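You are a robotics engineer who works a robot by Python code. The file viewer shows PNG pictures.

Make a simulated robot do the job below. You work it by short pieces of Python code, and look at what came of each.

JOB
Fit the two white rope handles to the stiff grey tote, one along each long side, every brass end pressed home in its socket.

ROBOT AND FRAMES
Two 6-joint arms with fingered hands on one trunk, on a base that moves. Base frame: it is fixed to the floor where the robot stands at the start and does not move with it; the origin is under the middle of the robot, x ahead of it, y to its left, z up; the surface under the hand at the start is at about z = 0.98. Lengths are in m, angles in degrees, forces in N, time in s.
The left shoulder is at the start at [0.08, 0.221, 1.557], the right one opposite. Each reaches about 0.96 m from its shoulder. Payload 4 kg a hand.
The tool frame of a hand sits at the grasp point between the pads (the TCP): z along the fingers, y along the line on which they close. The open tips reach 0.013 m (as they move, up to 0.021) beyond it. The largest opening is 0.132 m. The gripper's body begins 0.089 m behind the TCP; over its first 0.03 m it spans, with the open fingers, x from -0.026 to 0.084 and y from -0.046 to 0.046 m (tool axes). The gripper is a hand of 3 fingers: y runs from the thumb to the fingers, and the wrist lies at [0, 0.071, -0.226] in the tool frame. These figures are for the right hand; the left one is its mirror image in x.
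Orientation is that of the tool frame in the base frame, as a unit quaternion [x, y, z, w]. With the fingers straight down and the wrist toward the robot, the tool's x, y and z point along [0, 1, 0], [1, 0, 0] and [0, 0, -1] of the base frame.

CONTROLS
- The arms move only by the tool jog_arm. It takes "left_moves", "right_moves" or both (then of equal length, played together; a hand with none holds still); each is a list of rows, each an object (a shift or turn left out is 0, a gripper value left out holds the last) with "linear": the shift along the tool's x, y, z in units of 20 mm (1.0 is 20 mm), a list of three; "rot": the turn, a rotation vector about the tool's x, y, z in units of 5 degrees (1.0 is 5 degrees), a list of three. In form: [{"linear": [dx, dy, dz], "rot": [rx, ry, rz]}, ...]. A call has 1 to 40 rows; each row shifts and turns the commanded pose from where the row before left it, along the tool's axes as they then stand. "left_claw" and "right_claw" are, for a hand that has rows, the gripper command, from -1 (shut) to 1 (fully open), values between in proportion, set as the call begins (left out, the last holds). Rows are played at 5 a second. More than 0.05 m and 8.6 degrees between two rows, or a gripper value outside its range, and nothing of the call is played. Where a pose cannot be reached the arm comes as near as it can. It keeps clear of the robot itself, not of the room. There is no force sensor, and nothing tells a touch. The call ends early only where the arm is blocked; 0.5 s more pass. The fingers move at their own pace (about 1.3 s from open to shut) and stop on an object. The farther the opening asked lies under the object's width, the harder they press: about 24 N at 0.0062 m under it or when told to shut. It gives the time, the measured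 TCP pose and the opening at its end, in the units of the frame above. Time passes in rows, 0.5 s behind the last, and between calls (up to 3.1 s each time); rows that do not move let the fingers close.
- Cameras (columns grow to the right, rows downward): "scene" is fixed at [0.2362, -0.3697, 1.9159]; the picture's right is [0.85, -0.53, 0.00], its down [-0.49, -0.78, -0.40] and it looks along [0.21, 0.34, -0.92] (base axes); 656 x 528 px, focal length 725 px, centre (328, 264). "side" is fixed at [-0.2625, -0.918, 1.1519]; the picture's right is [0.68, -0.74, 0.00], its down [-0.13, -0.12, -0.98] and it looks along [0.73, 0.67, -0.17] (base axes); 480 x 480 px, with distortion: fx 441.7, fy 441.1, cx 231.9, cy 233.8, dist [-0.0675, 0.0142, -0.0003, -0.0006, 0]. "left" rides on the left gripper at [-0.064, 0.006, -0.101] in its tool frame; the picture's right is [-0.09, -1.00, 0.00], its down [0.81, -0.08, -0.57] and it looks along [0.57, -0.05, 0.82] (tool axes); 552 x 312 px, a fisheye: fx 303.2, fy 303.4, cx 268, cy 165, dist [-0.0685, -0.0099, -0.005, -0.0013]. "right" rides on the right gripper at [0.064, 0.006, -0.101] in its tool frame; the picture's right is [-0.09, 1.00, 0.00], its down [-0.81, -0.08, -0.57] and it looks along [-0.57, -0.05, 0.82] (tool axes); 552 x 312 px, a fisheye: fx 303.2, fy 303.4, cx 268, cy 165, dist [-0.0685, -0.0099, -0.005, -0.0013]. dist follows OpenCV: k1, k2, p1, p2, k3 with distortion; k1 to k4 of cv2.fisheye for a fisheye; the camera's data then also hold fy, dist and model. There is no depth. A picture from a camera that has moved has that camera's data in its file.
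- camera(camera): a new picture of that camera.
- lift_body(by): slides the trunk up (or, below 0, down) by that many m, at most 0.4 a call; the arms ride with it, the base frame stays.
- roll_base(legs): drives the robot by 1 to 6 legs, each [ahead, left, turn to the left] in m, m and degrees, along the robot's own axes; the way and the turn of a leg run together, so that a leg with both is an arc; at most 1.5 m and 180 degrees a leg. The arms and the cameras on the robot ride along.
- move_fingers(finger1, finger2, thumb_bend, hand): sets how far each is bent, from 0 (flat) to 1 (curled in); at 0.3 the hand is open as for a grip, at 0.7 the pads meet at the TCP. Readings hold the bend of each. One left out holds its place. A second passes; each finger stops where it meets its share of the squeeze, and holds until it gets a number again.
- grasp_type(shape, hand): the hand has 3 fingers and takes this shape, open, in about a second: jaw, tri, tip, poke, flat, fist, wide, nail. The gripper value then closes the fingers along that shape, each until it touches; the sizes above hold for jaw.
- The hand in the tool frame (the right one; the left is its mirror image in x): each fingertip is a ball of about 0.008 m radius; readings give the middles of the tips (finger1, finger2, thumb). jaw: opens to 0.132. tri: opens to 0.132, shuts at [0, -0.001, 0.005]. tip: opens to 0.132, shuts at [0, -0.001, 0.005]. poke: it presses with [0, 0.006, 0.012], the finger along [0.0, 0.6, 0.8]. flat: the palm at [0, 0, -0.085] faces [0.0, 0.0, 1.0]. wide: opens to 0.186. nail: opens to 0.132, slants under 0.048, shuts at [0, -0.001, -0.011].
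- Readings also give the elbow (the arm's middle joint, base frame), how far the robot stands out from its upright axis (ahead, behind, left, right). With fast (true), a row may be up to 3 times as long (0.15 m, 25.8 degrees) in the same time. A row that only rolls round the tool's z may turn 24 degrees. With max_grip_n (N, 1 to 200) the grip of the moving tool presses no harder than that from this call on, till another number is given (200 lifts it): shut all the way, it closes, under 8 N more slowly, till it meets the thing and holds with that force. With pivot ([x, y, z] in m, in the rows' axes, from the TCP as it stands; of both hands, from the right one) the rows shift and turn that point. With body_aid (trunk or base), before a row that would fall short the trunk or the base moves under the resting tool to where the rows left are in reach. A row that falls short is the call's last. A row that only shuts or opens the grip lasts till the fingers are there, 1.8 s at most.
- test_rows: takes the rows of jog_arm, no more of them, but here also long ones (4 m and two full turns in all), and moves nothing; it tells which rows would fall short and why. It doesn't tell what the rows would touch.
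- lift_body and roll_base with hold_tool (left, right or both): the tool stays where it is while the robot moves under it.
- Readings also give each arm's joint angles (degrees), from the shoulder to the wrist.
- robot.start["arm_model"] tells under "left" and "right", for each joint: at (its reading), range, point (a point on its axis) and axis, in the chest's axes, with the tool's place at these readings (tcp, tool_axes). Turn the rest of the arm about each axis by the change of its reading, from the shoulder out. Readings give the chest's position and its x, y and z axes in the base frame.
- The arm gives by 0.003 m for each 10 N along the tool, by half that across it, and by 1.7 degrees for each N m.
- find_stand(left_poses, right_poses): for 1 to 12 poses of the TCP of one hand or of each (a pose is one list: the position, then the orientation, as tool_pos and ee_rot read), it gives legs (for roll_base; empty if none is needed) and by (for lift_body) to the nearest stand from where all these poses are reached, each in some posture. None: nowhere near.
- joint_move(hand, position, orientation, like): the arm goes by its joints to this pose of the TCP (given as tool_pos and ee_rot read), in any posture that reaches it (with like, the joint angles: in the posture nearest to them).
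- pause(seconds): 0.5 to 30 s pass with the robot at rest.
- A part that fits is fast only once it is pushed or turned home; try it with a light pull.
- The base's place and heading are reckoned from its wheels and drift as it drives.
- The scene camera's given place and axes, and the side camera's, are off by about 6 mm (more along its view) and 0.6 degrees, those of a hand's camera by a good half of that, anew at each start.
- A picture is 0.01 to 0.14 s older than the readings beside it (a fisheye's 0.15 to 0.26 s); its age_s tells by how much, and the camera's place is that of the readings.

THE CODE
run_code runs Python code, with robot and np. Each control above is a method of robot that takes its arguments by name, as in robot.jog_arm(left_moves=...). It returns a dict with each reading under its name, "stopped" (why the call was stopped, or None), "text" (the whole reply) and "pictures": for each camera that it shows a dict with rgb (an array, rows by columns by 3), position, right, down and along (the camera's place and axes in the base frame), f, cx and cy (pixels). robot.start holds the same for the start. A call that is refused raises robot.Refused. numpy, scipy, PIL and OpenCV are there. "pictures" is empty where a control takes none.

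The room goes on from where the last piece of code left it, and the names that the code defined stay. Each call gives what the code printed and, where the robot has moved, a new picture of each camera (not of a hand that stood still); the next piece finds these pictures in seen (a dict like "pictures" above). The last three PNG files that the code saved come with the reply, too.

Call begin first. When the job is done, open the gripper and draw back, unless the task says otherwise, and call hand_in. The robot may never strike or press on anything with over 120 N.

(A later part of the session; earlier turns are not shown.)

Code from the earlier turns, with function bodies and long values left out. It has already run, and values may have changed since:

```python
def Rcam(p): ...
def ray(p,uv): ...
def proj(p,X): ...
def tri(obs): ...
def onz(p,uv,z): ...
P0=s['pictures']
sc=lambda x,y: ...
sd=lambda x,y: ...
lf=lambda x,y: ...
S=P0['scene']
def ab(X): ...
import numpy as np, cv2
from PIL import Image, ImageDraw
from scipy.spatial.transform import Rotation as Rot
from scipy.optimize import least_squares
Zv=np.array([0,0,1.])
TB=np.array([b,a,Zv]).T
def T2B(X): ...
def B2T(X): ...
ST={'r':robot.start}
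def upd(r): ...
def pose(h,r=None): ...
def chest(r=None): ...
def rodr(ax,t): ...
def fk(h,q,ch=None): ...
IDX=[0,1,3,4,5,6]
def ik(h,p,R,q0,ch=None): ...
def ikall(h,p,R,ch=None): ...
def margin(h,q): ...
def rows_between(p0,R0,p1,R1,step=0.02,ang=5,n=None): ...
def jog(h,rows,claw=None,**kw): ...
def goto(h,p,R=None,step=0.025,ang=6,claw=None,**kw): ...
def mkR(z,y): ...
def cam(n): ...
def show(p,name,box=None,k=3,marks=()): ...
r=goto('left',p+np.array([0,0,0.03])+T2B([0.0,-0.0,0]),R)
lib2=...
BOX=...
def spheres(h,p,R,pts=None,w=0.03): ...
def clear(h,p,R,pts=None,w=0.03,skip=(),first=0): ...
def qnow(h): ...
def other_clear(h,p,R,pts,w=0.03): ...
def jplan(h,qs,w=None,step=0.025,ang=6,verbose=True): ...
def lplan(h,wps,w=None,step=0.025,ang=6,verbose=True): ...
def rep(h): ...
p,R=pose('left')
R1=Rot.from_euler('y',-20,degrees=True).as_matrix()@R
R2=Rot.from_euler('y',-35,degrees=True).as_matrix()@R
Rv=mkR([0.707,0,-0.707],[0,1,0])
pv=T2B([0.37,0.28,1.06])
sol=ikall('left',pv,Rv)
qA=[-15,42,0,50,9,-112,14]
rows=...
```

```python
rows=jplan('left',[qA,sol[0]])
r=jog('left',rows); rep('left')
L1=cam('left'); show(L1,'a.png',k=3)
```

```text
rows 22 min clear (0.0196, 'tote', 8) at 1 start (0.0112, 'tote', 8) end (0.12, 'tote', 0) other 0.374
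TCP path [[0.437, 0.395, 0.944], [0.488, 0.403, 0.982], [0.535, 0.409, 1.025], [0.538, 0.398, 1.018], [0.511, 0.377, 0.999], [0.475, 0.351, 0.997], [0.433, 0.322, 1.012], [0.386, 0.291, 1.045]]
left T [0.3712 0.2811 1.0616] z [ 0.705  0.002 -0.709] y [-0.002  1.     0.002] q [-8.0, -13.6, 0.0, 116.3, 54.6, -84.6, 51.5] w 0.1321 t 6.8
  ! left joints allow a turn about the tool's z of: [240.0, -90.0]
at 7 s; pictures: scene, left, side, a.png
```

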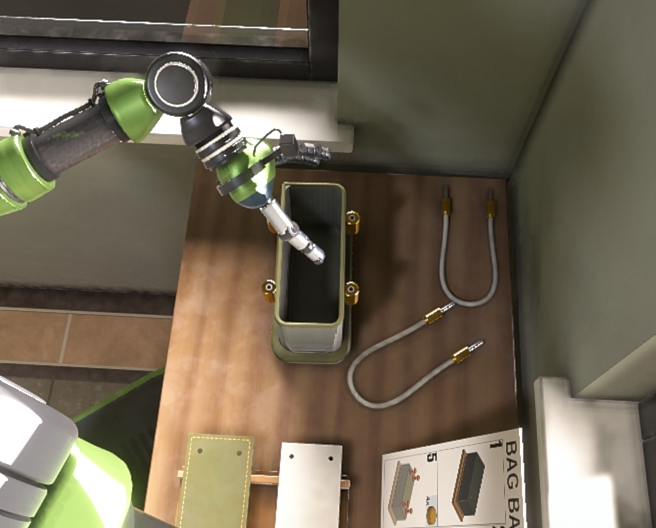

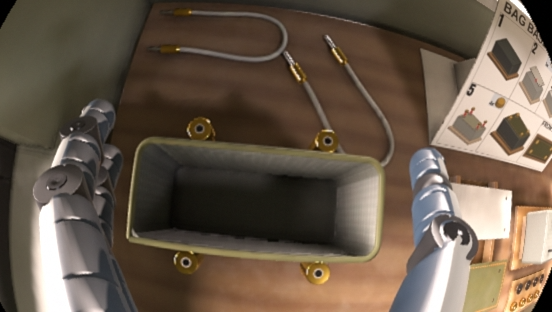

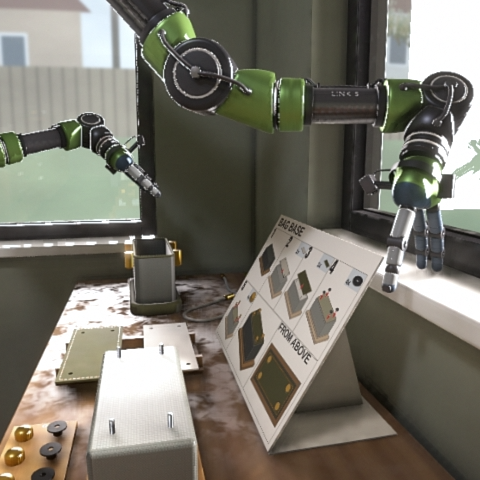

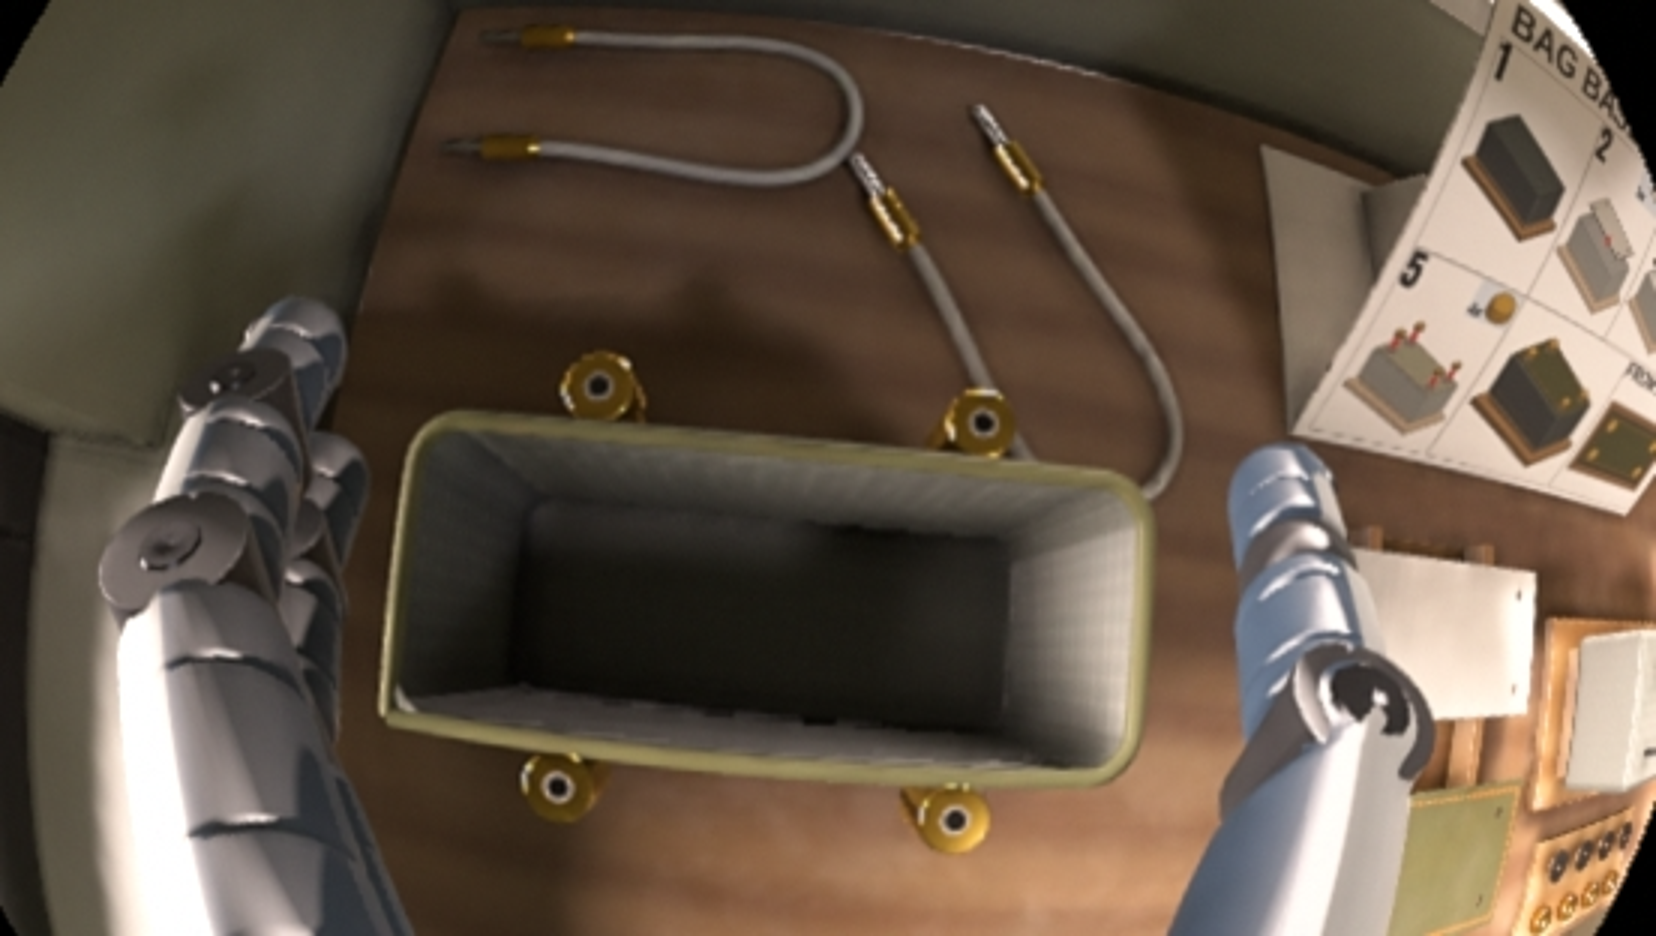

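```python
Z0={'linear':[0,0,0],'rot':[0,0,0]}
ims=[]
for sh in ('jaw','tri','tip','nail'):
    r=upd(robot.grasp_type(shape=sh,hand='left')); print(sh,r['left_fingertips'],r['left_bend'])
    r=jog('left',[Z0],claw=-0.78); print('   ',r['left_grip_width'],r['left_fingertips'],r['left_bend'])
    p=cam('left'); q=cam('scene')
    ims.append(np.hstack([p['rgb'],cv2.resize(q['rgb'][120:276,200:400],(400,312),interpolation=cv2.INTER_CUBIC)]))
Image.fromarray(np.vstack(ims)).save('a.png')
r=upd(robot.grasp_type(shape='jaw',hand='left'))
```

```text
jaw [[-0.0112, 0.0743, 0.0056], [0.0119, 0.0744, 0.0053], [-0.0003, -0.0755, 0.004]] [0.3, 0.3, 0.3]
    0.0156 [[-0.0118, 0.0149, 0.0042], [0.0129, 0.0148, 0.0048], [0.0005, -0.0152, 0.0035]] [0.66, 0.66, 0.65]
tri [[-0.0123, 0.0722, 0.0067], [0.0119, 0.0718, 0.0056], [0.0002, -0.0733, 0.0056]] [0.31, 0.31, 0.29]
    0.0156 [[-0.0124, 0.014, 0.0047], [0.0123, 0.0141, 0.0052], [0.0001, -0.0152, 0.0045]] [0.66, 0.66, 0.66]
tip [[-0.0125, 0.0709, 0.0063], [0.0116, 0.0715, 0.0065], [-0.0006, -0.0719, 0.005]] [0.32, 0.32, 0.3]
    0.0141 [[-0.0124, 0.0109, 0.0029], [0.0121, 0.0109, 0.0023], [0.0003, -0.0093, 0.0007]] [0.69, 0.69, 0.67]
nail [[-0.0118, 0.0725, 0.006], [0.0119, 0.0728, 0.0057], [0.0, -0.0732, 0.0046]] [0.31, 0.31, 0.31]
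    0.0142 [[-0.0124, 0.0137, -0.0123], [0.0118, 0.0142, -0.0114], [-0.0006, -0.0139, -0.0126]] [0.72, 0.72, 0.53]
at 22 s; pictures: scene, side, a.png
```

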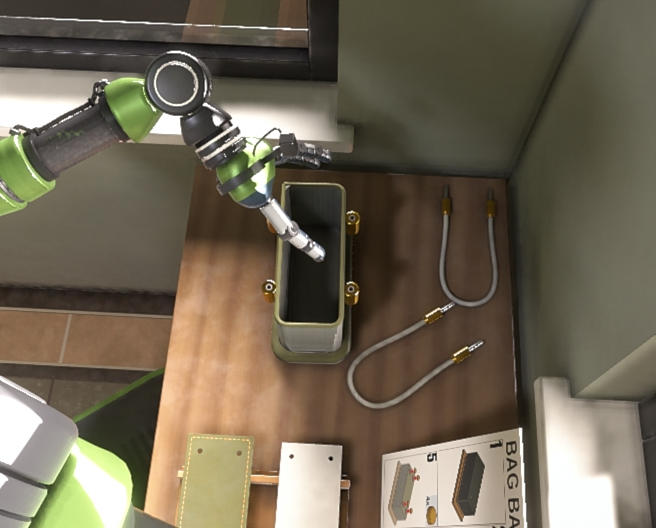

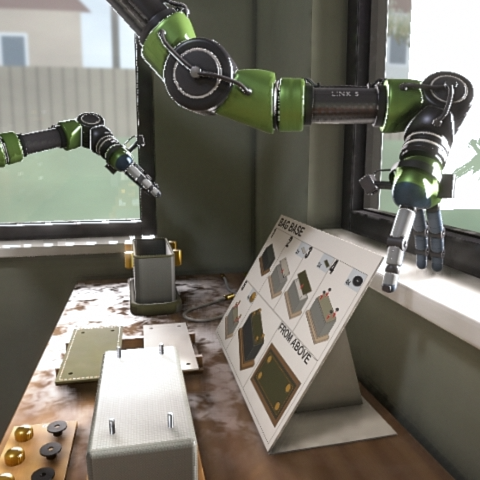

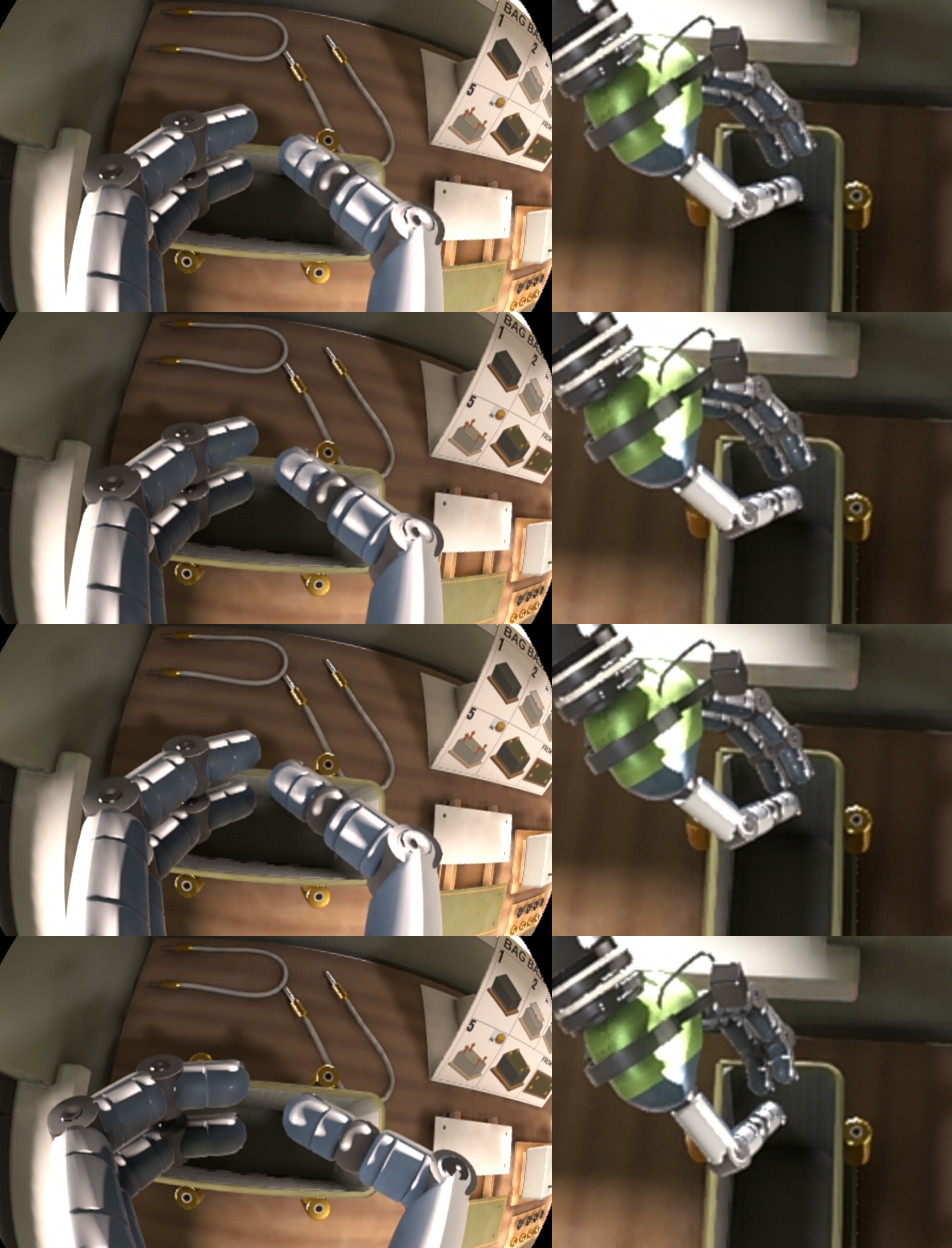

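```python
VIEWS={'left':[],'right':[]}
def snap(h):
    r=robot.camera(camera=h); p=dict(r['pictures'][h])
    rr=r if (h+'_tool_pos') in r else ST['r']
    p['tool']=pose(h,rr); VIEWS[h].append(p); return p
def tiltR(h,head,tilt,roll=0):
    "camera-up hand: heading in deg from +u toward +v, tilt down from horizontal"
    c,s_=np.cos(np.radians(head)),np.sin(np.radians(head)); t=np.radians(tilt)
    z=[c*np.cos(t),s_*np.cos(t),-np.sin(t)]
    y=np.array([-s_,c,0])*(1 if h=='left' else -1)
    return mkR(z,y)@Rot.from_euler('z',roll,degrees=True).as_matrix()
print(robot.camera(camera='left').keys())
snap('left')
poses=[(T2B([0.33,0.28,0.99]),tiltR('left',0,40)),(T2B([0.30,0.27,0.975]),tiltR('left',-15,20)),(T2B([0.36,0.28,0.99]),tiltR('left',30,35))]
for wp in poses:
    rows=lplan('left',[wp])
```

```text
dict_keys(['stopped', 'text', 'taken', 'pictures'])
rows 4 ikerr 0.0 maxdq 5.3 margin 32.6 clear (0.0496, 'tote', 0) at 3 other 0.407 qend [ -3. -20.   0. 107.  61. -78.  32.]
rows 5 ikerr 0.0 maxdq 12.0 margin 19.1 clear (0.034, 'tote', 0) at 4 other 0.403 qend [ 11. -18.   0.  91.  72. -96.  -6.]
rows 6 ikerr 0.0 maxdq 10.2 margin 31.5 clear (0.0493, 'tote', 0) at 5 other 0.402 qend [-28. -24.   0. 107.  44. -28.  64.]
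at 22 s; pictures: none, as the robot has not moved
```

```python
for i,wp in enumerate(poses):
    rows=lplan('left',[wp]); jog('left',rows); rep('left'); upd(robot.pause(seconds=0.5))
    p=snap('left'); show(p,'abc'[i]+'.png',k=3)
```

```text
rows 4 ikerr 0.0 maxdq 5.3 margin 32.6 clear (0.0496, 'tote', 0) at 3 other 0.407 qend [ -3. -20.   0. 107.  61. -78.  32.]
left T [0.3296 0.2797 0.9911] z [ 0.766 -0.    -0.642] y [ 0.  1. -0.] q [-2.8, -20.9, 0.0, 107.8, 60.6, -77.9, 31.5] w 0.1319 t 23.2
  ! left joints allow a turn about the tool's z of: [230.0, -90.0]
rows 5 ikerr 0.0 maxdq 8.2 margin 19.1 clear (0.034, 'tote', 0) at 4 other 0.403 qend [ 11. -18.   0.  91.  72. -96.  -6.]
left T [0.3007 0.2698 0.9752] z [ 0.907 -0.243 -0.343] y [0.259 0.966 0.   ] q [11.6, -18.3, 0.0, 91.2, 71.9, -96.1, -6.6] w 0.1319 t 25.2
  ! left joints allow a turn about the tool's z of: [160.0, -130.0]
rows 8 ikerr 0.0 maxdq 18.8 margin 26.8 clear (0.035, 'tote', 0) at 0 other 0.405 qend [-28. -24.   0. 107.  44. -28.  64.]
left T [0.3597 0.2812 0.9892] z [ 0.713  0.405 -0.572] y [-0.498  0.867 -0.005] q [-27.2, -24.0, 0.0, 106.8, 46.0, -27.9, 62.0] w 0.1319 t 28.1
  ! left joints allow a turn about the tool's z of: [320.0, -20.0]
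at 29 s; pictures: scene, left, side, a.png, b.png, c.png
```

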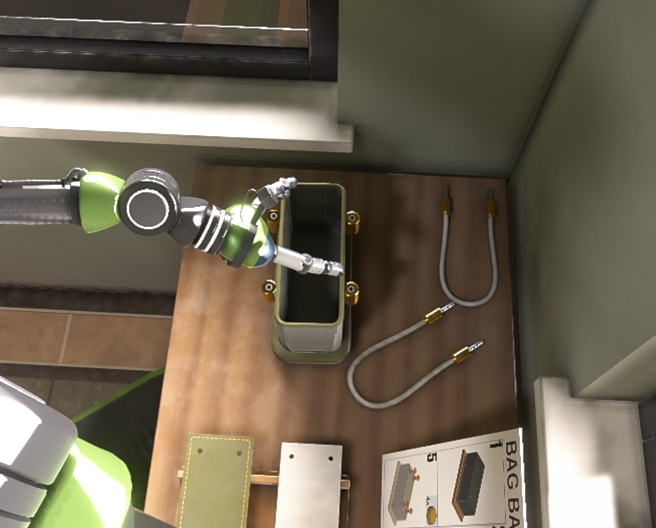

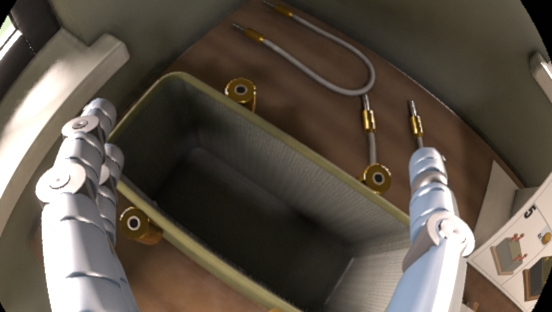

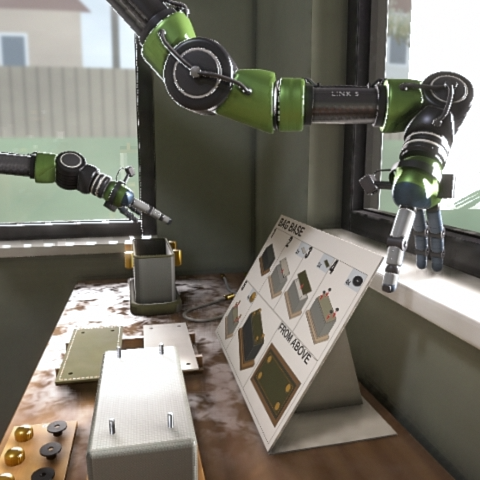

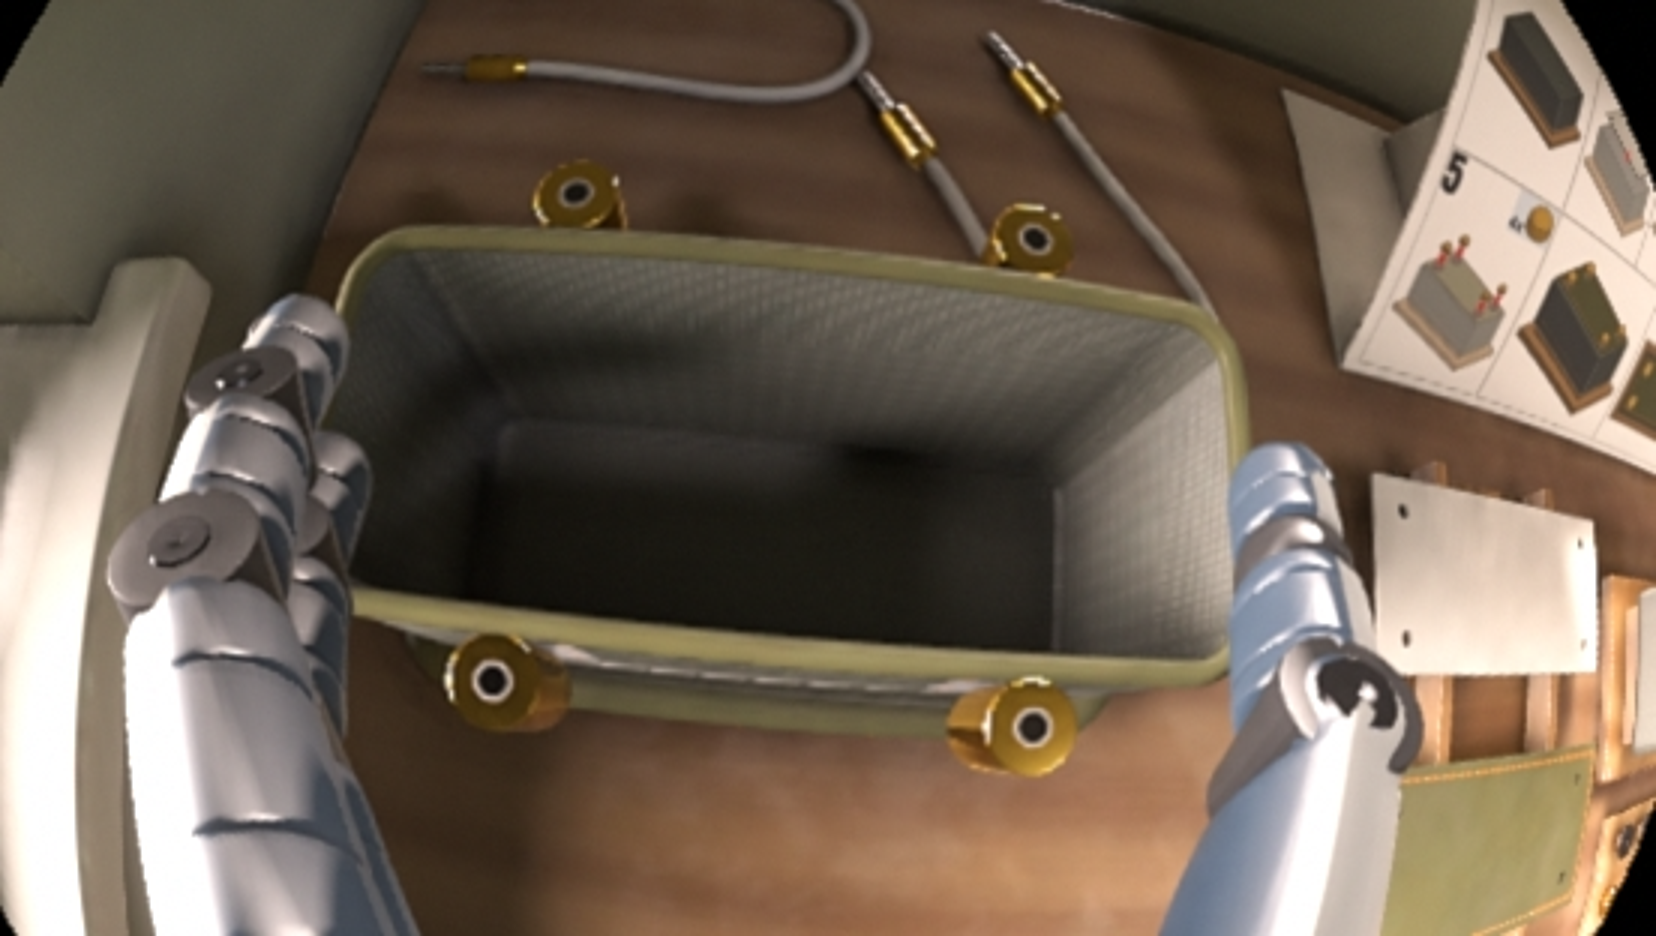

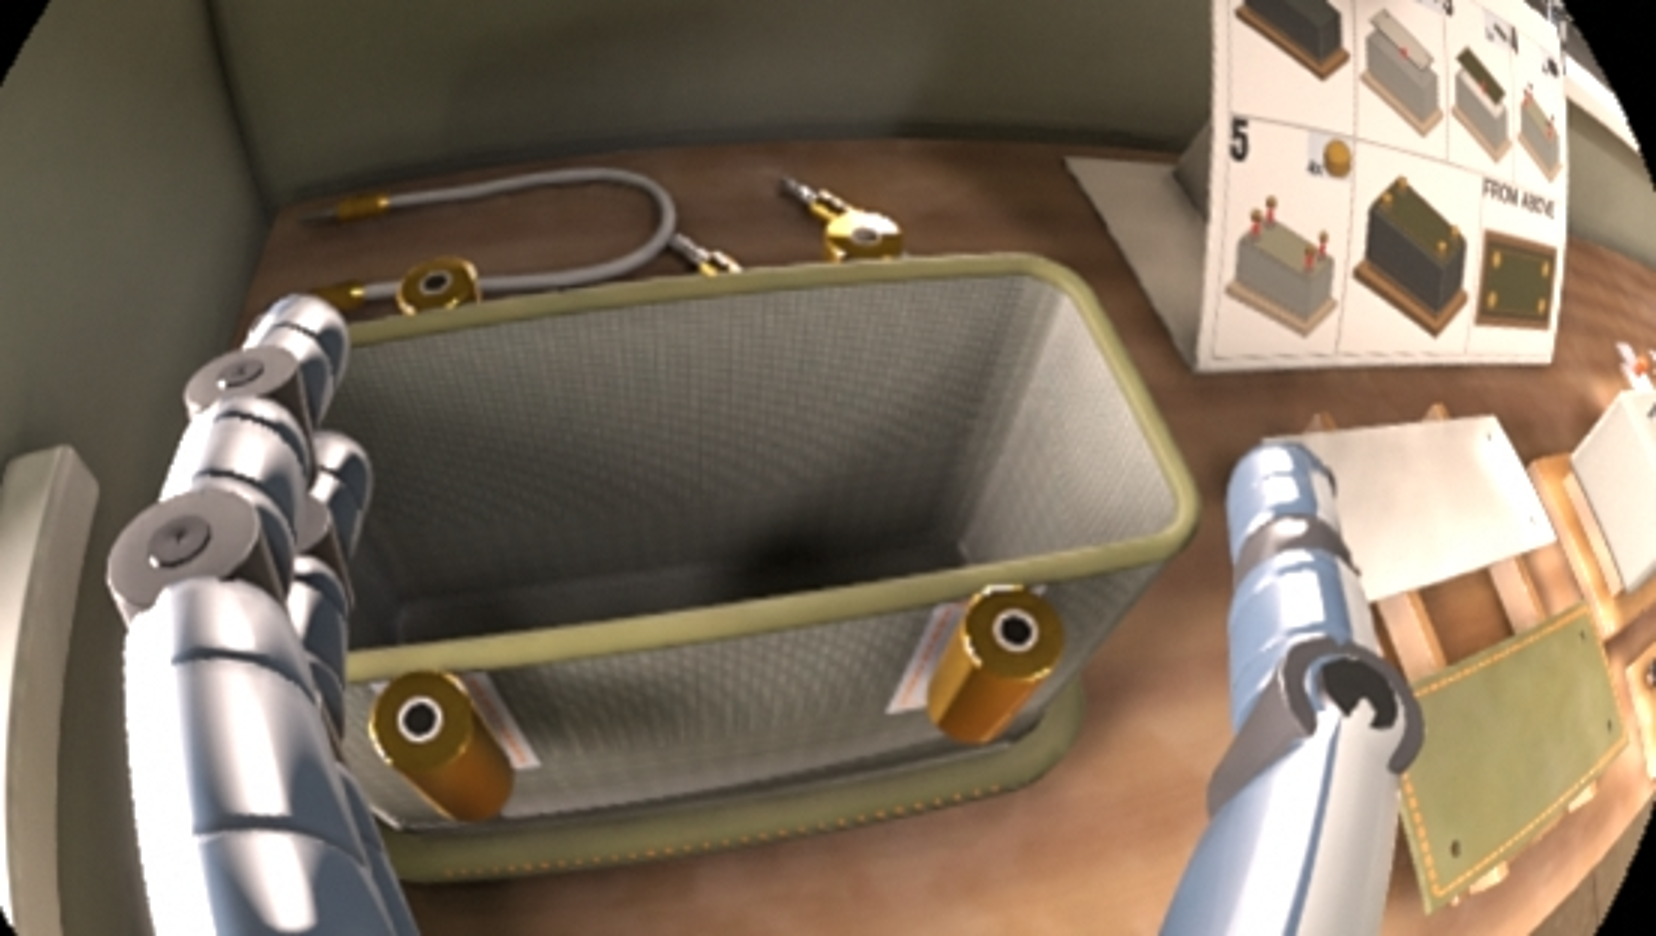

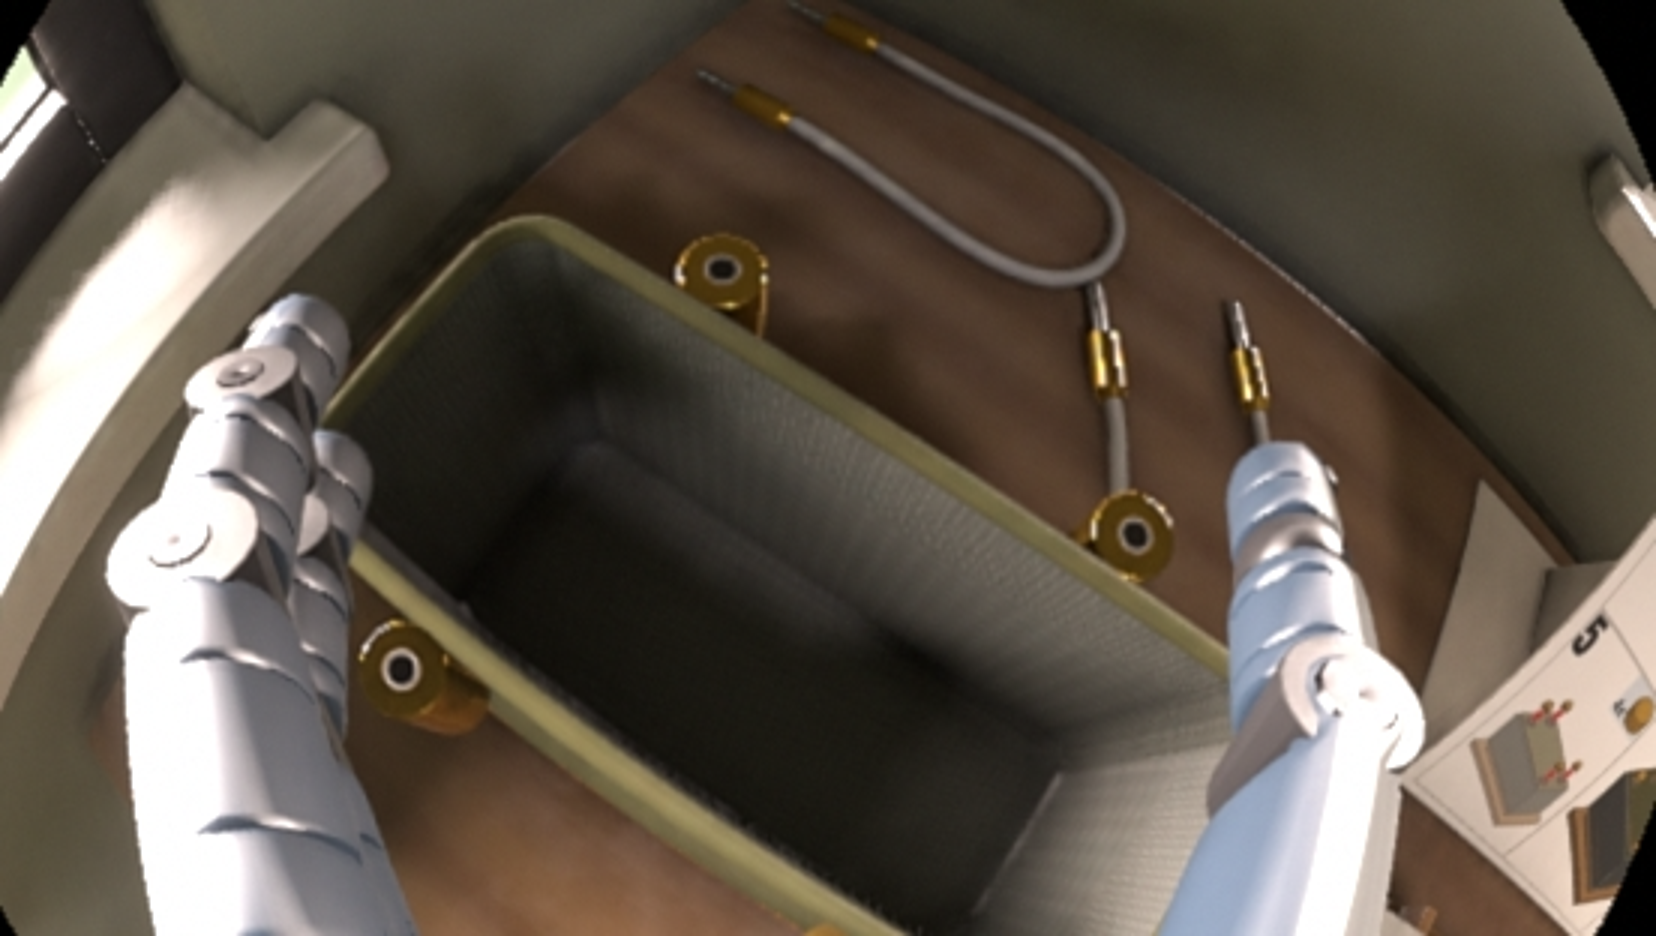

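```python
lib3=r'''
from scipy import ndimage as ndi
def hole(p,uv,rad=11,k=6):
    g=p['rgb'].astype(float); u0,v0=int(round(uv[0])),int(round(uv[1]))
    c=g[max(0,v0-rad):v0+rad+1,max(0,u0-rad):u0+rad+1]
    ou,ov=max(0,u0-rad),max(0,v0-rad)
    c=cv2.resize(c,None,fx=k,fy=k,interpolation=cv2.INTER_CUBIC).mean(2)
    cy,cx=int((uv[1]-ov+0.5)*k),int((uv[0]-ou+0.5)*k)
    for it in range(3):
        P=[]
        for t in np.linspace(0,2*np.pi,48,endpoint=False):
            rr=np.arange(0,rad*k*0.85)
            pr=ndi.map_coordinates(c,[cy+rr*np.sin(t),cx+rr*np.cos(t)],order=1,mode='nearest')
            gr=np.gradient(ndi.gaussian_filter1d(pr,1.5)); 
            i=np.argmax(gr>0.6*gr.max())
            while i+1<len(gr) and gr[i+1]>gr[i]: i+=1
            P.append((cx+rr[i]*np.cos(t),cy+rr[i]*np.sin(t)))
        P=np.array(P,np.float32); d=np.linalg.norm(P-P.mean(0),axis=1)
        P=P[np.abs(d-np.median(d))<0.35*np.median(d)]
        (cx,cy),(A,B),_=cv2.fitEllipse(P)
    return np.array([ou+(cx+0.5)/k-0.5,ov+(cy+0.5)/k-0.5]),(A/k,B/k)
CAL={'left':np.zeros(6),'right':np.zeros(6),'scene':np.zeros(6),'side':np.zeros(6)}
def corr(p,x):
    R=Rcam(p); q=dict(p); q['position']=np.array(p['position'])+R@x[:3]
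    R2=R@Rot.from_rotvec(x[3:]).as_matrix(); q['right'],q['down'],q['along']=R2.T
    return q
'''
exec(lib3)
V=[P0['left']]+VIEWS['left']
# names: S = socket; W wall side / R robot side ; 1 near (low v) / 2 far (high v)
OB={'left':[
 (V[0],{'W2':lf(1116,163),'R2':lf(1418,553)}),
 (V[1],{'W2':lf(598,386),'W1':lf(983,423),'R2':lf(557,787),'R1':lf(955,820)}),
 (V[2],{'W2':lf(576,191),'W1':lf(1035,238),'R2':lf(492,680),'R1':lf(1031,727)}),
 (V[3],{'W2':lf(435,283),'R2':lf(420,719),'R1':lf(1015,631)}),
 (V[4],{'W2':lf(721,269),'W1':lf(1134,536),'R2':lf(400,668)})],'right':[]}
for p,o in OB['left']:
    for k in o:
        c,sz=hole(p,o[k]); print(k,np.round(o[k],1),c.round(2),np.round(sz,1)); o[k]=c
ex=[(V[0],{'A1s':lf(322,44)}),
 (V[1],{'A1s':lf(483,147),'A1e':lf(539,148),'A2s':lf(523,35),'A2e':lf(574,37),'B1s':lf(879,194),'B1e':lf(907,244),'B2s':lf(1003,145),'B2e':lf(1031,189)}),
 (V[2],{'A1s':lf(468,68),'A1e':lf(527,68),'B1s':lf(890,111),'B1e':lf(924,158),'B2s':lf(1020,69),'B2e':lf(1051,111)}),
 (V[3],{'A2s':lf(336,210),'A2e':lf(388,203),'A1e':lf(362,294)}),
 (V[4],{'A1s':lf(738,92),'A1e':lf(787,119),'A2s':lf(828,24),'A2e':lf(875,45),'B1s':lf(1104,333),'B1e':lf(1112,396),'B2s':lf(1246,349),'B2e':lf(1255,407)})]
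scn={'W2':sc(449,231),'R2':sc(135,222),'W1':sc(443,516),'R1':sc(117,508),'A1s':sc(825,152),'A1e':sc(824,217),'A2s':sc(1001,163),'A2e':sc(1003,229),'B1s':sc(803,605),'B1e':sc(741,640),'B2s':sc(916,761),'B2e':sc(855,795)}
def bundle(obs,cams):
    "obs: list of (camname,pic,{name:uv},sigma)"
    names=sorted({k for o in obs for k in o[2]})
    X0=[tri([(o[1],o[2][k]) for o in obs if k in o[2]])[0] for k in names]
    def f(x):
        res=[]; X=x[6*len(cams):].reshape(-1,3)
        for cn,p,o,sg in obs:
            q=corr(p,x[6*cams.index(cn):6*cams.index(cn)+6])
            for k,uv in o.items(): res+=list((proj(q,X[names.index(k)])-uv)/sg)
        for i,cn in enumerate(cams):
            s_=1 if cn in('scene','side') else 0.6
            res+=list(x[6*i:6*i+3]/(0.005*s_))+list(x[6*i+3:6*i+6]/(np.radians(0.5)*s_))
        return np.array(res)
    o=least_squares(f,np.r_[np.zeros(6*len(cams)),np.ravel(X0)],x_scale=0.001)
    cov=np.linalg.inv(o.jac.T@o.jac); sd_=np.sqrt(np.diag(cov))
    for i,cn in enumerate(cams):
        CAL[cn]=o.x[6*i:6*i+6]; print(cn,(CAL[cn][:3]*1000).round(1),np.degrees(CAL[cn][3:]).round(2),'sd',(sd_[6*i:6*i+3]*1000).round(1),np.degrees(sd_[6*i+3:6*i+6]).round(2))
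    print('rms',np.sqrt((o.fun**2).mean()),'max',np.abs(o.fun).max())
    X=dict(zip(names,o.x[6*len(cams):].reshape(-1,3)))
    for k in names: print(k,B2T(X[k]))
    return X
obs=[('left',p,o,0.6) for p,o in OB['left']]+[('left',p,o,1.0) for p,o in ex]+[('scene',S,scn,0.5)]
PT=bundle(obs,['left','scene'])
```

```text
W2 [371.5  53.8] [371.92  54.19] [14.  14.4]
R2 [472.2 183.8] [472.41 183.98] [4.5 8. ]
W2 [198.8 128.2] [199.74 127.84] [6.2 6.6]
W1 [327.2 140.5] [327.8  140.04] [5.9 6.6]
R2 [185.2 261.8] [186.22 261.35] [6.1 6.8]
R1 [317.8 272.8] [318.58 272.45] [5.9 6.4]
W2 [191.5  63.2] [191.47  63.92] [5.9 8.1]
W1 [344.5  78.8] [344.62  79.12] [6.1 8.1]
R2 [163.5 226.2] [163.6  226.49] [9.2 9.7]
R1 [343.2 241.8] [343.84 242.07] [9.2 9.7]
W2 [144.5  93.8] [144.49  93.85] [4.3 7.3]
R2 [139.5 239.2] [139.46 239.37] [10.3 11.2]
R1 [337.8 209.8] [338.16 209.72] [ 8.9 10.5]
W2 [239.8  89.2] [240.21  89.4 ] [6.2 8.9]
W1 [377.5 178.2] [377.95 177.76] [7.3 8.7]
R2 [132.8 222.2] [133.25 222.71] [8.5 9.5]
left [-0.7 -2.6  1.8] [0.09 0.24 0.02] sd [0.7 0.7 0.6] [0.15 0.14 0.19]
scene [-3.4 -3.8  0.2] [-0.16 -0.07  0.03] sd [4.  3.8 3.7] [0.19 0.2  0.23]
rms 0.5019364636290253 max 1.3205246041517285
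A1e [0.593  0.4196 0.7719]
A1s [0.5943 0.4509 0.7732]
A2e [0.6719 0.4152 0.7721]
A2s [0.673  0.4472 0.7732]
B1e [0.5499 0.2223 0.7699]
B1s [0.5764 0.2382 0.7707]
B2e [0.5938 0.1562 0.7695]
B2s [0.6195 0.171  0.7705]
R1 [0.2988 0.2217 0.9101]
R2 [0.3009 0.3409 0.91  ]
W1 [0.4213 0.2198 0.9108]
W2 [0.4235 0.3392 0.91  ]
at 29 s; pictures: none, as the robot has not moved
```

```python
# rim height from three views
def rimfit(lst):
    def f(x):
        r=[]
        for p,uv in lst:
            o,d=ray(corr(p,CAL['left']),uv); o=B2T(o); d=B2T(d)
            t=(x[1]-o[2])/d[2]; X=o+d*t; r.append(X[0]-0.017*(X[1]-0.28)-x[0])
        return r
    o=least_squares(f,[0.32,0.91]); print(o.x,o.fun)
rimfit([(V[1],lf(750,759)),(V[2],lf(750,645)),(V[3],lf(750,615)),(V[4],lf(600,757))])
rimfit([(V[1],lf(780,446)),(V[2],lf(800,256)),(V[3],lf(650,290)),(V[4],lf(900,438))])
for k in BOX: 
    if k in('table',): BOX[k][1][2]=0.763
BOX['tote']=([0.309,0.157,0.75],[0.413,0.401,0.913])
def pickR(h,d,phi=0,roll=0):
    "d: pin direction (table axes, horizontal); pin points away from the camera"
    d=np.array([d[0],d[1],0.]); d/=np.linalg.norm(d); f=np.radians(phi)
    z=-Zv*np.cos(f)+d*np.sin(f); y=np.cross(Zv,d)*(1 if h=='right' else -1)
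    return mkR(z,y)@Rot.from_euler('x',roll,degrees=True).as_matrix()
def chs(dz,du=0,dv=0,yaw=0):
    pc,Rc=chest(robot.start); return pc+T2B([du,dv,dz]),Rot.from_euler('z',yaw,degrees=True).as_matrix()@Rc
tests={}
for k in ('A1','A2','B1','B2'):
    tests['pick'+k]=((PT[k+'s']+PT[k+'e'])/2,pickR('right',B2T(PT[k+'s']-PT[k+'e']),8))
for k,hd in (('W2',85),('W1',80),('R1',20),('R2',20),('R1',70),('R2',70)):
    tests[k+'_%d'%hd]=(PT[k]+[0,0,0.02],tiltR('right',hd,8))
for dz in (-0.15,-0.3):
    print('dz',dz)
    for k,(p,R) in tests.items():
        so=ikall('right',p,R,chs(dz))
        print(' ',k,[(q[IDX].round(0).astype(int).tolist(),clear('right',p,R,fk('right',q,chs(dz))[2],w=0.02,first=12)) for q in so])
```

```text
[0.3136 0.9091] [ 0.0003  0.0006 -0.0001 -0.0007]
[0.4088 0.9093] [-0.0007  0.0001 -0.0003  0.0009]
dz -0.15
  pickA1 []
  pickA2 []
  pickB1 [([-20, 24, 58, -39, -92, -63], (0.0587, 'tote', 18)), ([-20, 24, 58, 141, 92, 117], (0.0587, 'tote', 18))]
  pickB2 [([-11, 20, 64, -40, -89, -70], (0.0696, 'sillU', 16)), ([-11, 20, 64, 140, 89, 110], (0.0696, 'sillU', 16))]
  W2_85 [([-8, 1, 84, 84, -84, 0], (-0.0036, 'tote', 16))]
  W1_80 [([7, -12, 97, 83, -94, -1], (0.0248, 'sign2', 18))]
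  R1_20 [([-76, -22, 104, 91, 48, 10], (0.0411, 'bag', 19)), ([-76, -22, 104, -89, -48, -170], (0.0411, 'bag', 19))]
  R2_20 [([-69, -4, 89, 93, 42, 6], (0.0819, 'tote', 13))]
  R1_70 [([-19, -32, 110, 90, -58, -5], (0.0357, 'tote', 13))]
  R2_70 [([-34, -16, 100, 88, -43, 3], (0.0123, 'tote', 18))]
dz -0.3
  pickA1 [([-25, 46, 45, -34, -67, -110], (0.0451, 'tote', 20)), ([-25, 46, 45, 146, 67, 71], (0.0453, 'tote', 20))]
  pickA2 []
  pickB1 [([-20, 23, 85, -43, -112, -80], (-0.0, 'tote', 21)), ([-20, 23, 85, 137, 112, 100], (0.0, 'tote', 21))]
  pickB2 [([-11, 20, 89, -43, -108, -87], (0.0285, 'tote', 21)), ([-11, 20, 89, 137, 108, 93], (0.0285, 'tote', 21))]
  W2_85 [([-8, 1, 108, 82, -86, 25], (-0.0036, 'tote', 16)), ([-8, 1, 108, -98, 86, -155], (-0.0036, 'tote', 16))]
  W1_80 [([7, -12, 122, 86, -96, 24], (0.0177, 'plates', 19)), ([7, -12, 122, -94, 96, -156], (0.0176, 'plates', 19))]
  R1_20 [([-76, -22, 130, 112, 54, -22], (-0.027, 'bag', 19)), ([-76, -22, 130, -68, -54, 158], (-0.0272, 'bag', 19))]
  R2_20 [([-69, -4, 114, 118, 49, -28], (0.0151, 'plates', 19)), ([-69, -4, 114, -62, -49, 152], (0.0151, 'plates', 19))]
  R1_70 [([-19, -34, 137, 76, -61, 23], (0.0357, 'tote', 13)), ([-19, -34, 137, -104, 61, -157], (0.0357, 'tote', 13))]
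  R2_70 [([-34, -16, 125, 63, -49, 37], (0.0123, 'tote', 18)), ([-34, -16, 125, -117, 49, -143], (0.0123, 'tote', 18))]
at 29 s; pictures: none, as the robot has not moved
```

```python
rowsL=lplan('left',[(T2B([0.33,0.32,1.08]),tiltR('left',20,30)),(T2B([0.27,0.35,1.15]),tiltR('left',0,15))])
pB2=(PT['B2s']+PT['B2e'])/2; RB2=pickR('right',B2T(PT['B2s']-PT['B2e']),8)
so=ikall('right',T2B([0.55,0.16,1.12]),RB2); print(np.round(so))
qR1=[54,36,0,72,-35,-105,-62]
qR2=[30,15,0,105,-40,-100,-62]
for q in so[:1]:
    rowsR=jplan('right',[qR1,qR2,q])
```

```text
rows 10 ikerr 0.0 maxdq 9.8 margin 11.8 clear (0.059, 'wallV', 18) at 9 other 0.389 qend [  28.  -25.    0.  122.   80. -103.   15.]
[]
at 29 s; pictures: none, as the robot has not moved
```

```python
jog('left',rowsL); rep('left')
for z in (1.08,1.04,1.0):
    so=ikall('right',T2B([0.56,0.16,z]),RB2); print(z,np.round(so))
```

```text
left T [0.2941 0.3383 1.1223] z [ 0.924  0.129 -0.361] y [-0.142  0.99  -0.011] q [16.4, -28.7, 0.0, 123.9, 73.9, -85.2, 21.1] w 0.1319 t 30.8
  ! left hand out of reach, approached as far as the arm can: row 9 (row 9: the arm would meet the robot's body; short by 0.02 m and 5.0 degrees)
  ! left joints allow a turn about the tool's z of: [230.0, 0.0]
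1.08 [[ -15.   15.    0.   97.  -44. -113.  -87.]
 [ -15.   15.    0.   97.  136.  113.   93.]]
1.04 [[ -15.   14.    0.   93.  -43. -108.  -82.]
 [ -15.   14.    0.   93.  137.  108.   98.]]
1.0 [[ -15.   13.    0.   87.  -41. -103.  -78.]
 [ -15.   13.    0.   87.  139.  103.  102.]]
at 31 s; pictures: scene, left, side
```

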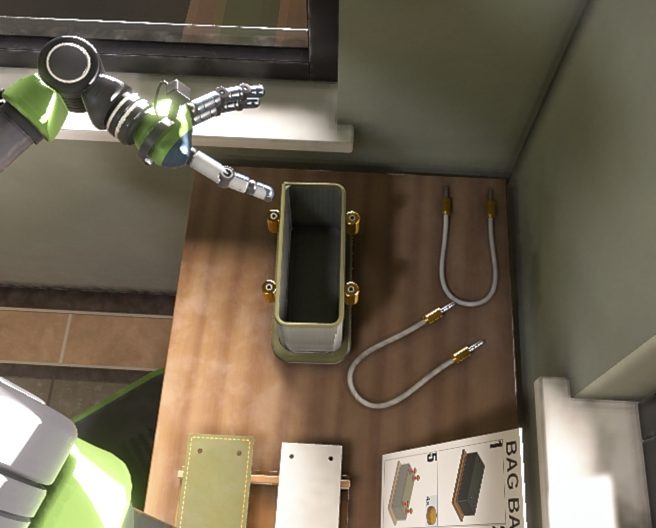

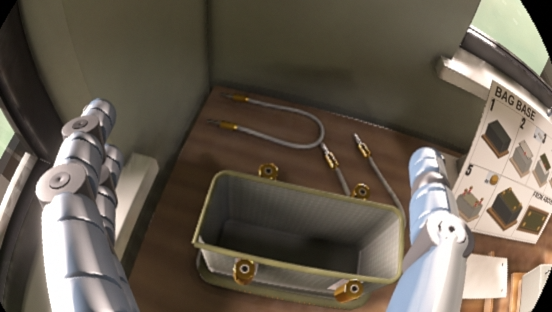

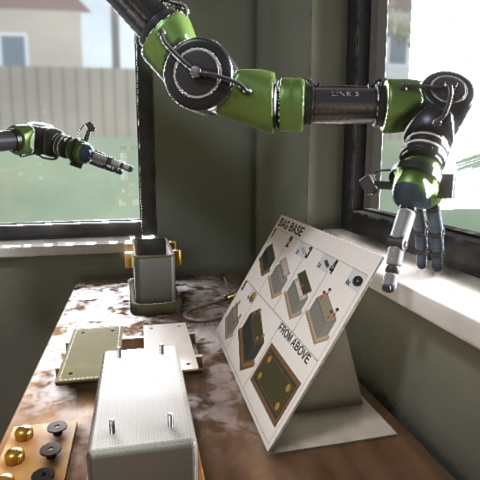

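```python
qR1=[52,32,0,74,-35,-104,-62]
qR2=[30,18,0,104,-40,-100,-70]
qR3=[0,15,0,104,-44,-105,-85]
qR4=[-12,15,0,99,-44,-108,-87]
rowsR=jplan('right',[qR1,qR2,qR3,qR4])
print(robot.test_rows(right_moves=rowsR)['text'])
```

```text
rows 33 min clear (-0.008, 'winU', 4) at 7 start (-0.0001, 'sillU', 4) end (0.0857, 'wallU', 8) other 0.194
TCP path [[0.665, -0.406, 0.998], [0.743, -0.403, 1.077], [0.775, -0.313, 1.121], [0.77, -0.206, 1.16], [0.745, -0.091, 1.153], [0.699, 0.015, 1.135], [0.635, 0.105, 1.111]]
every row is in reach
right fingertips at the last pose, as now bent (base frame): [[0.571, -0.123, 1.08], [0.594, -0.124, 1.086], [0.575, -0.272, 1.084]]
at 31 s; pictures: scene, side
```

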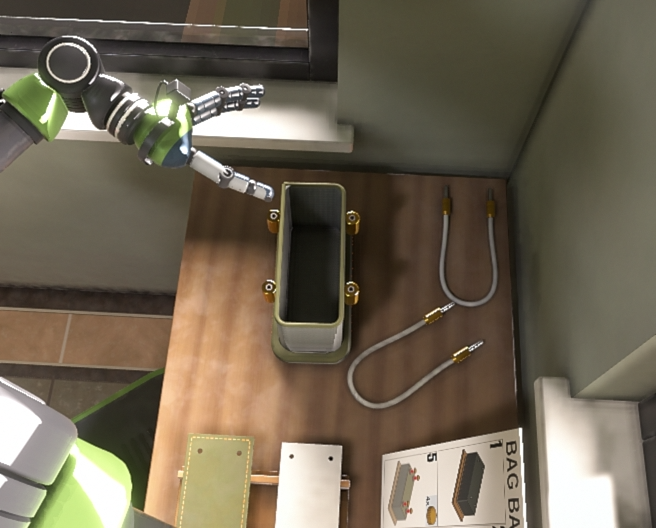

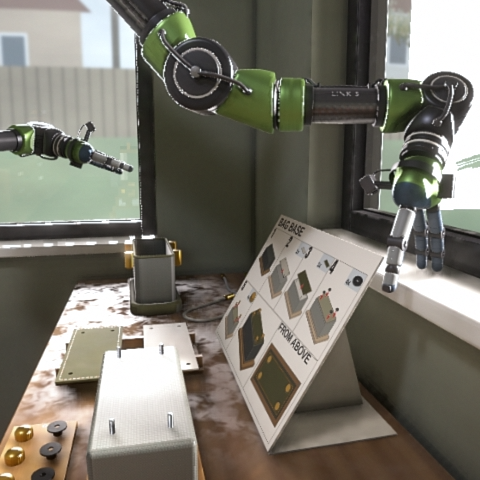

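```python
qR1=[53,22,0,78,-35,-111,-62]
qR2=[45,3,0,112,-38,-110,-66]
qR3=[10,0,0,118,-44,-108,-80]
qR4=[-14,12,0,104,-44,-110,-87]
rowsR=jplan('right',[qR1,qR2,qR3,qR4])
print(robot.test_rows(right_moves=rowsR)['text'])
for q in (qR1,qR2,qR3,qR4):
    f=fk('right',q); print(B2T(f[0]),B2T(f[2][3]),B2T(f[2][5]),clear('right',*f,w=0.132))
```

```text
rows 29 min clear (-0.008, 'sign4', 8) at 5 start (-0.0001, 'sillU', 4) end (0.0918, 'sign4', 8) other 0.19
TCP path [[0.665, -0.406, 0.998], [0.646, -0.348, 1.032], [0.611, -0.276, 1.078], [0.62, -0.163, 1.087], [0.599, -0.055, 1.095], [0.592, 0.058, 1.092]]
every row is in reach
right fingertips at the last pose, as now bent (base frame): [[0.547, -0.109, 1.086], [0.57, -0.11, 1.091], [0.553, -0.259, 1.087]]
[ 0.6569 -0.3739  1.0174] [ 0.3527 -0.2011  1.224 ] [ 0.6758 -0.3172  1.2461] (0.0024, 'sign4', 0)
[ 0.6056 -0.2988  1.0765] [ 0.2438 -0.1534  1.1849] [ 0.5628 -0.2199  1.2952] (0.0335, 'sign4', 8)
[ 0.5992 -0.0555  1.0953] [ 0.2223 -0.1267  1.1824] [ 0.5161 -0.0006  1.3097] (0.0487, 'sign4', 8)
[0.5633 0.1493 1.0937] [ 0.2656 -0.0572  1.1986] [0.4855 0.1806 1.3146] (0.0919, 'sign4', 8)
at 31 s; pictures: scene, side
```

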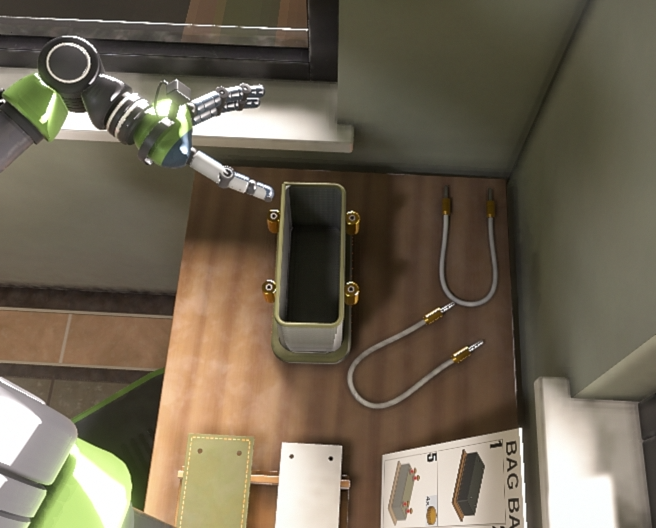

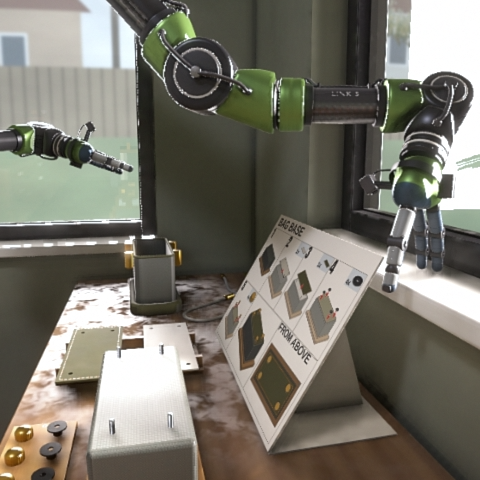

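```python
print(B2T(onz(P0['side'],(380,258),1.0237)))
qR1=[57,22,0,84,-35,-111,-62]
qR2=[55,7,0,117,-38,-110,-66]
qR3=[10,4,0,121,-44,-110,-80]
qR4=[-14,12,0,104,-44,-110,-87]
rowsR=jplan('right',[qR1,qR2,qR3,qR4])
for q in (qR1,qR2,qR3,qR4):
    f=fk('right',q); print(B2T(f[0]),B2T(f[2][3]),B2T(f[2][5]),clear('right',*f,w=0.132))
t=robot.test_rows(right_moves=rowsR)['text']; print(t)
```

```text
[ 0.6017 -0.4293  1.0237]
rows 34 min clear (0.0132, 'sillU', 0) at 1 start (-0.0001, 'sillU', 4) end (0.0918, 'sign4', 8) other 0.19
TCP path [[0.665, -0.406, 0.998], [0.652, -0.41, 1.067], [0.607, -0.383, 1.143], [0.642, -0.269, 1.142], [0.647, -0.153, 1.142], [0.623, -0.044, 1.142], [0.602, 0.067, 1.114]]
[ 0.6576 -0.4141  1.0546] [ 0.3482 -0.2125  1.224 ] [ 0.6585 -0.3492  1.2819] (0.0239, 'sign4', 0)
[ 0.6073 -0.3832  1.1428] [ 0.2649 -0.1726  1.1898] [ 0.5477 -0.2857  1.3497] (0.093, 'sign4', 8)
[ 0.6235 -0.0436  1.1421] [ 0.2463 -0.1164  1.186 ] [0.5236 0.0026 1.3513] (0.0855, 'wallU', 4)
[0.5633 0.1493 1.0937] [ 0.2656 -0.0572  1.1986] [0.4855 0.1806 1.3146] (0.0919, 'sign4', 8)
every row is in reach
right fingertips at the last pose, as now bent (base frame): [[0.547, -0.109, 1.086], [0.571, -0.11, 1.091], [0.553, -0.259, 1.087]]
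at 31 s; pictures: scene, side
```

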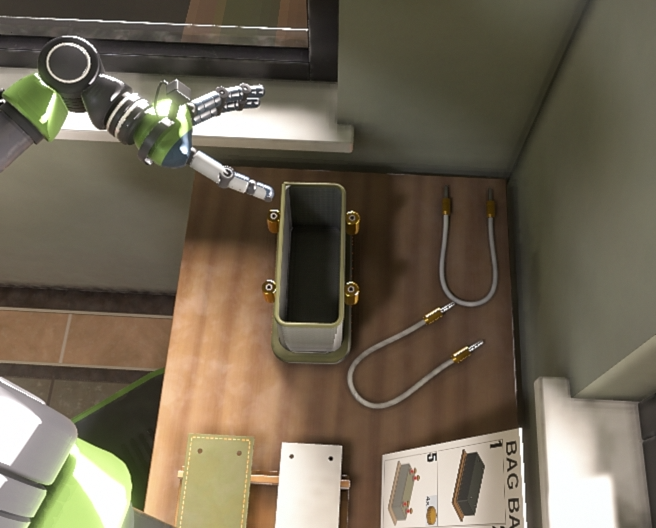

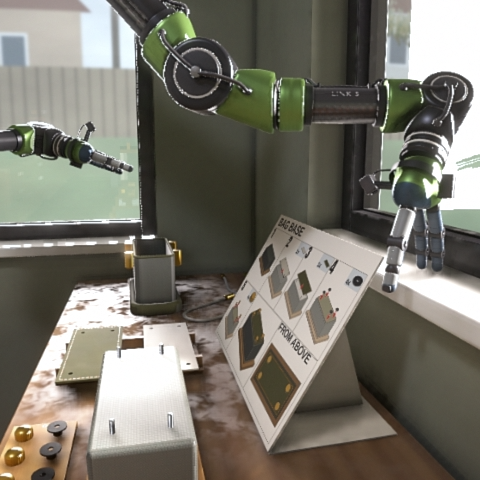

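```python
BOX['sign4'][0][1]=-0.43
jog('right',rowsR); rep('right'); p=snap('right'); show(p,'a.png',k=3)
```

```text
right T [0.5671 0.1506 1.0914] z [ 0.184  0.125 -0.975] y [-0.515  0.857  0.012] q [-13.9, 11.9, 0.0, 103.9, -44.2, -109.8, -87.1] w 0.1321 t 38.9
  ! right joints allow a turn about the tool's z of: [10.0, -90.0]
at 39 s; pictures: scene, right, side, a.png
```

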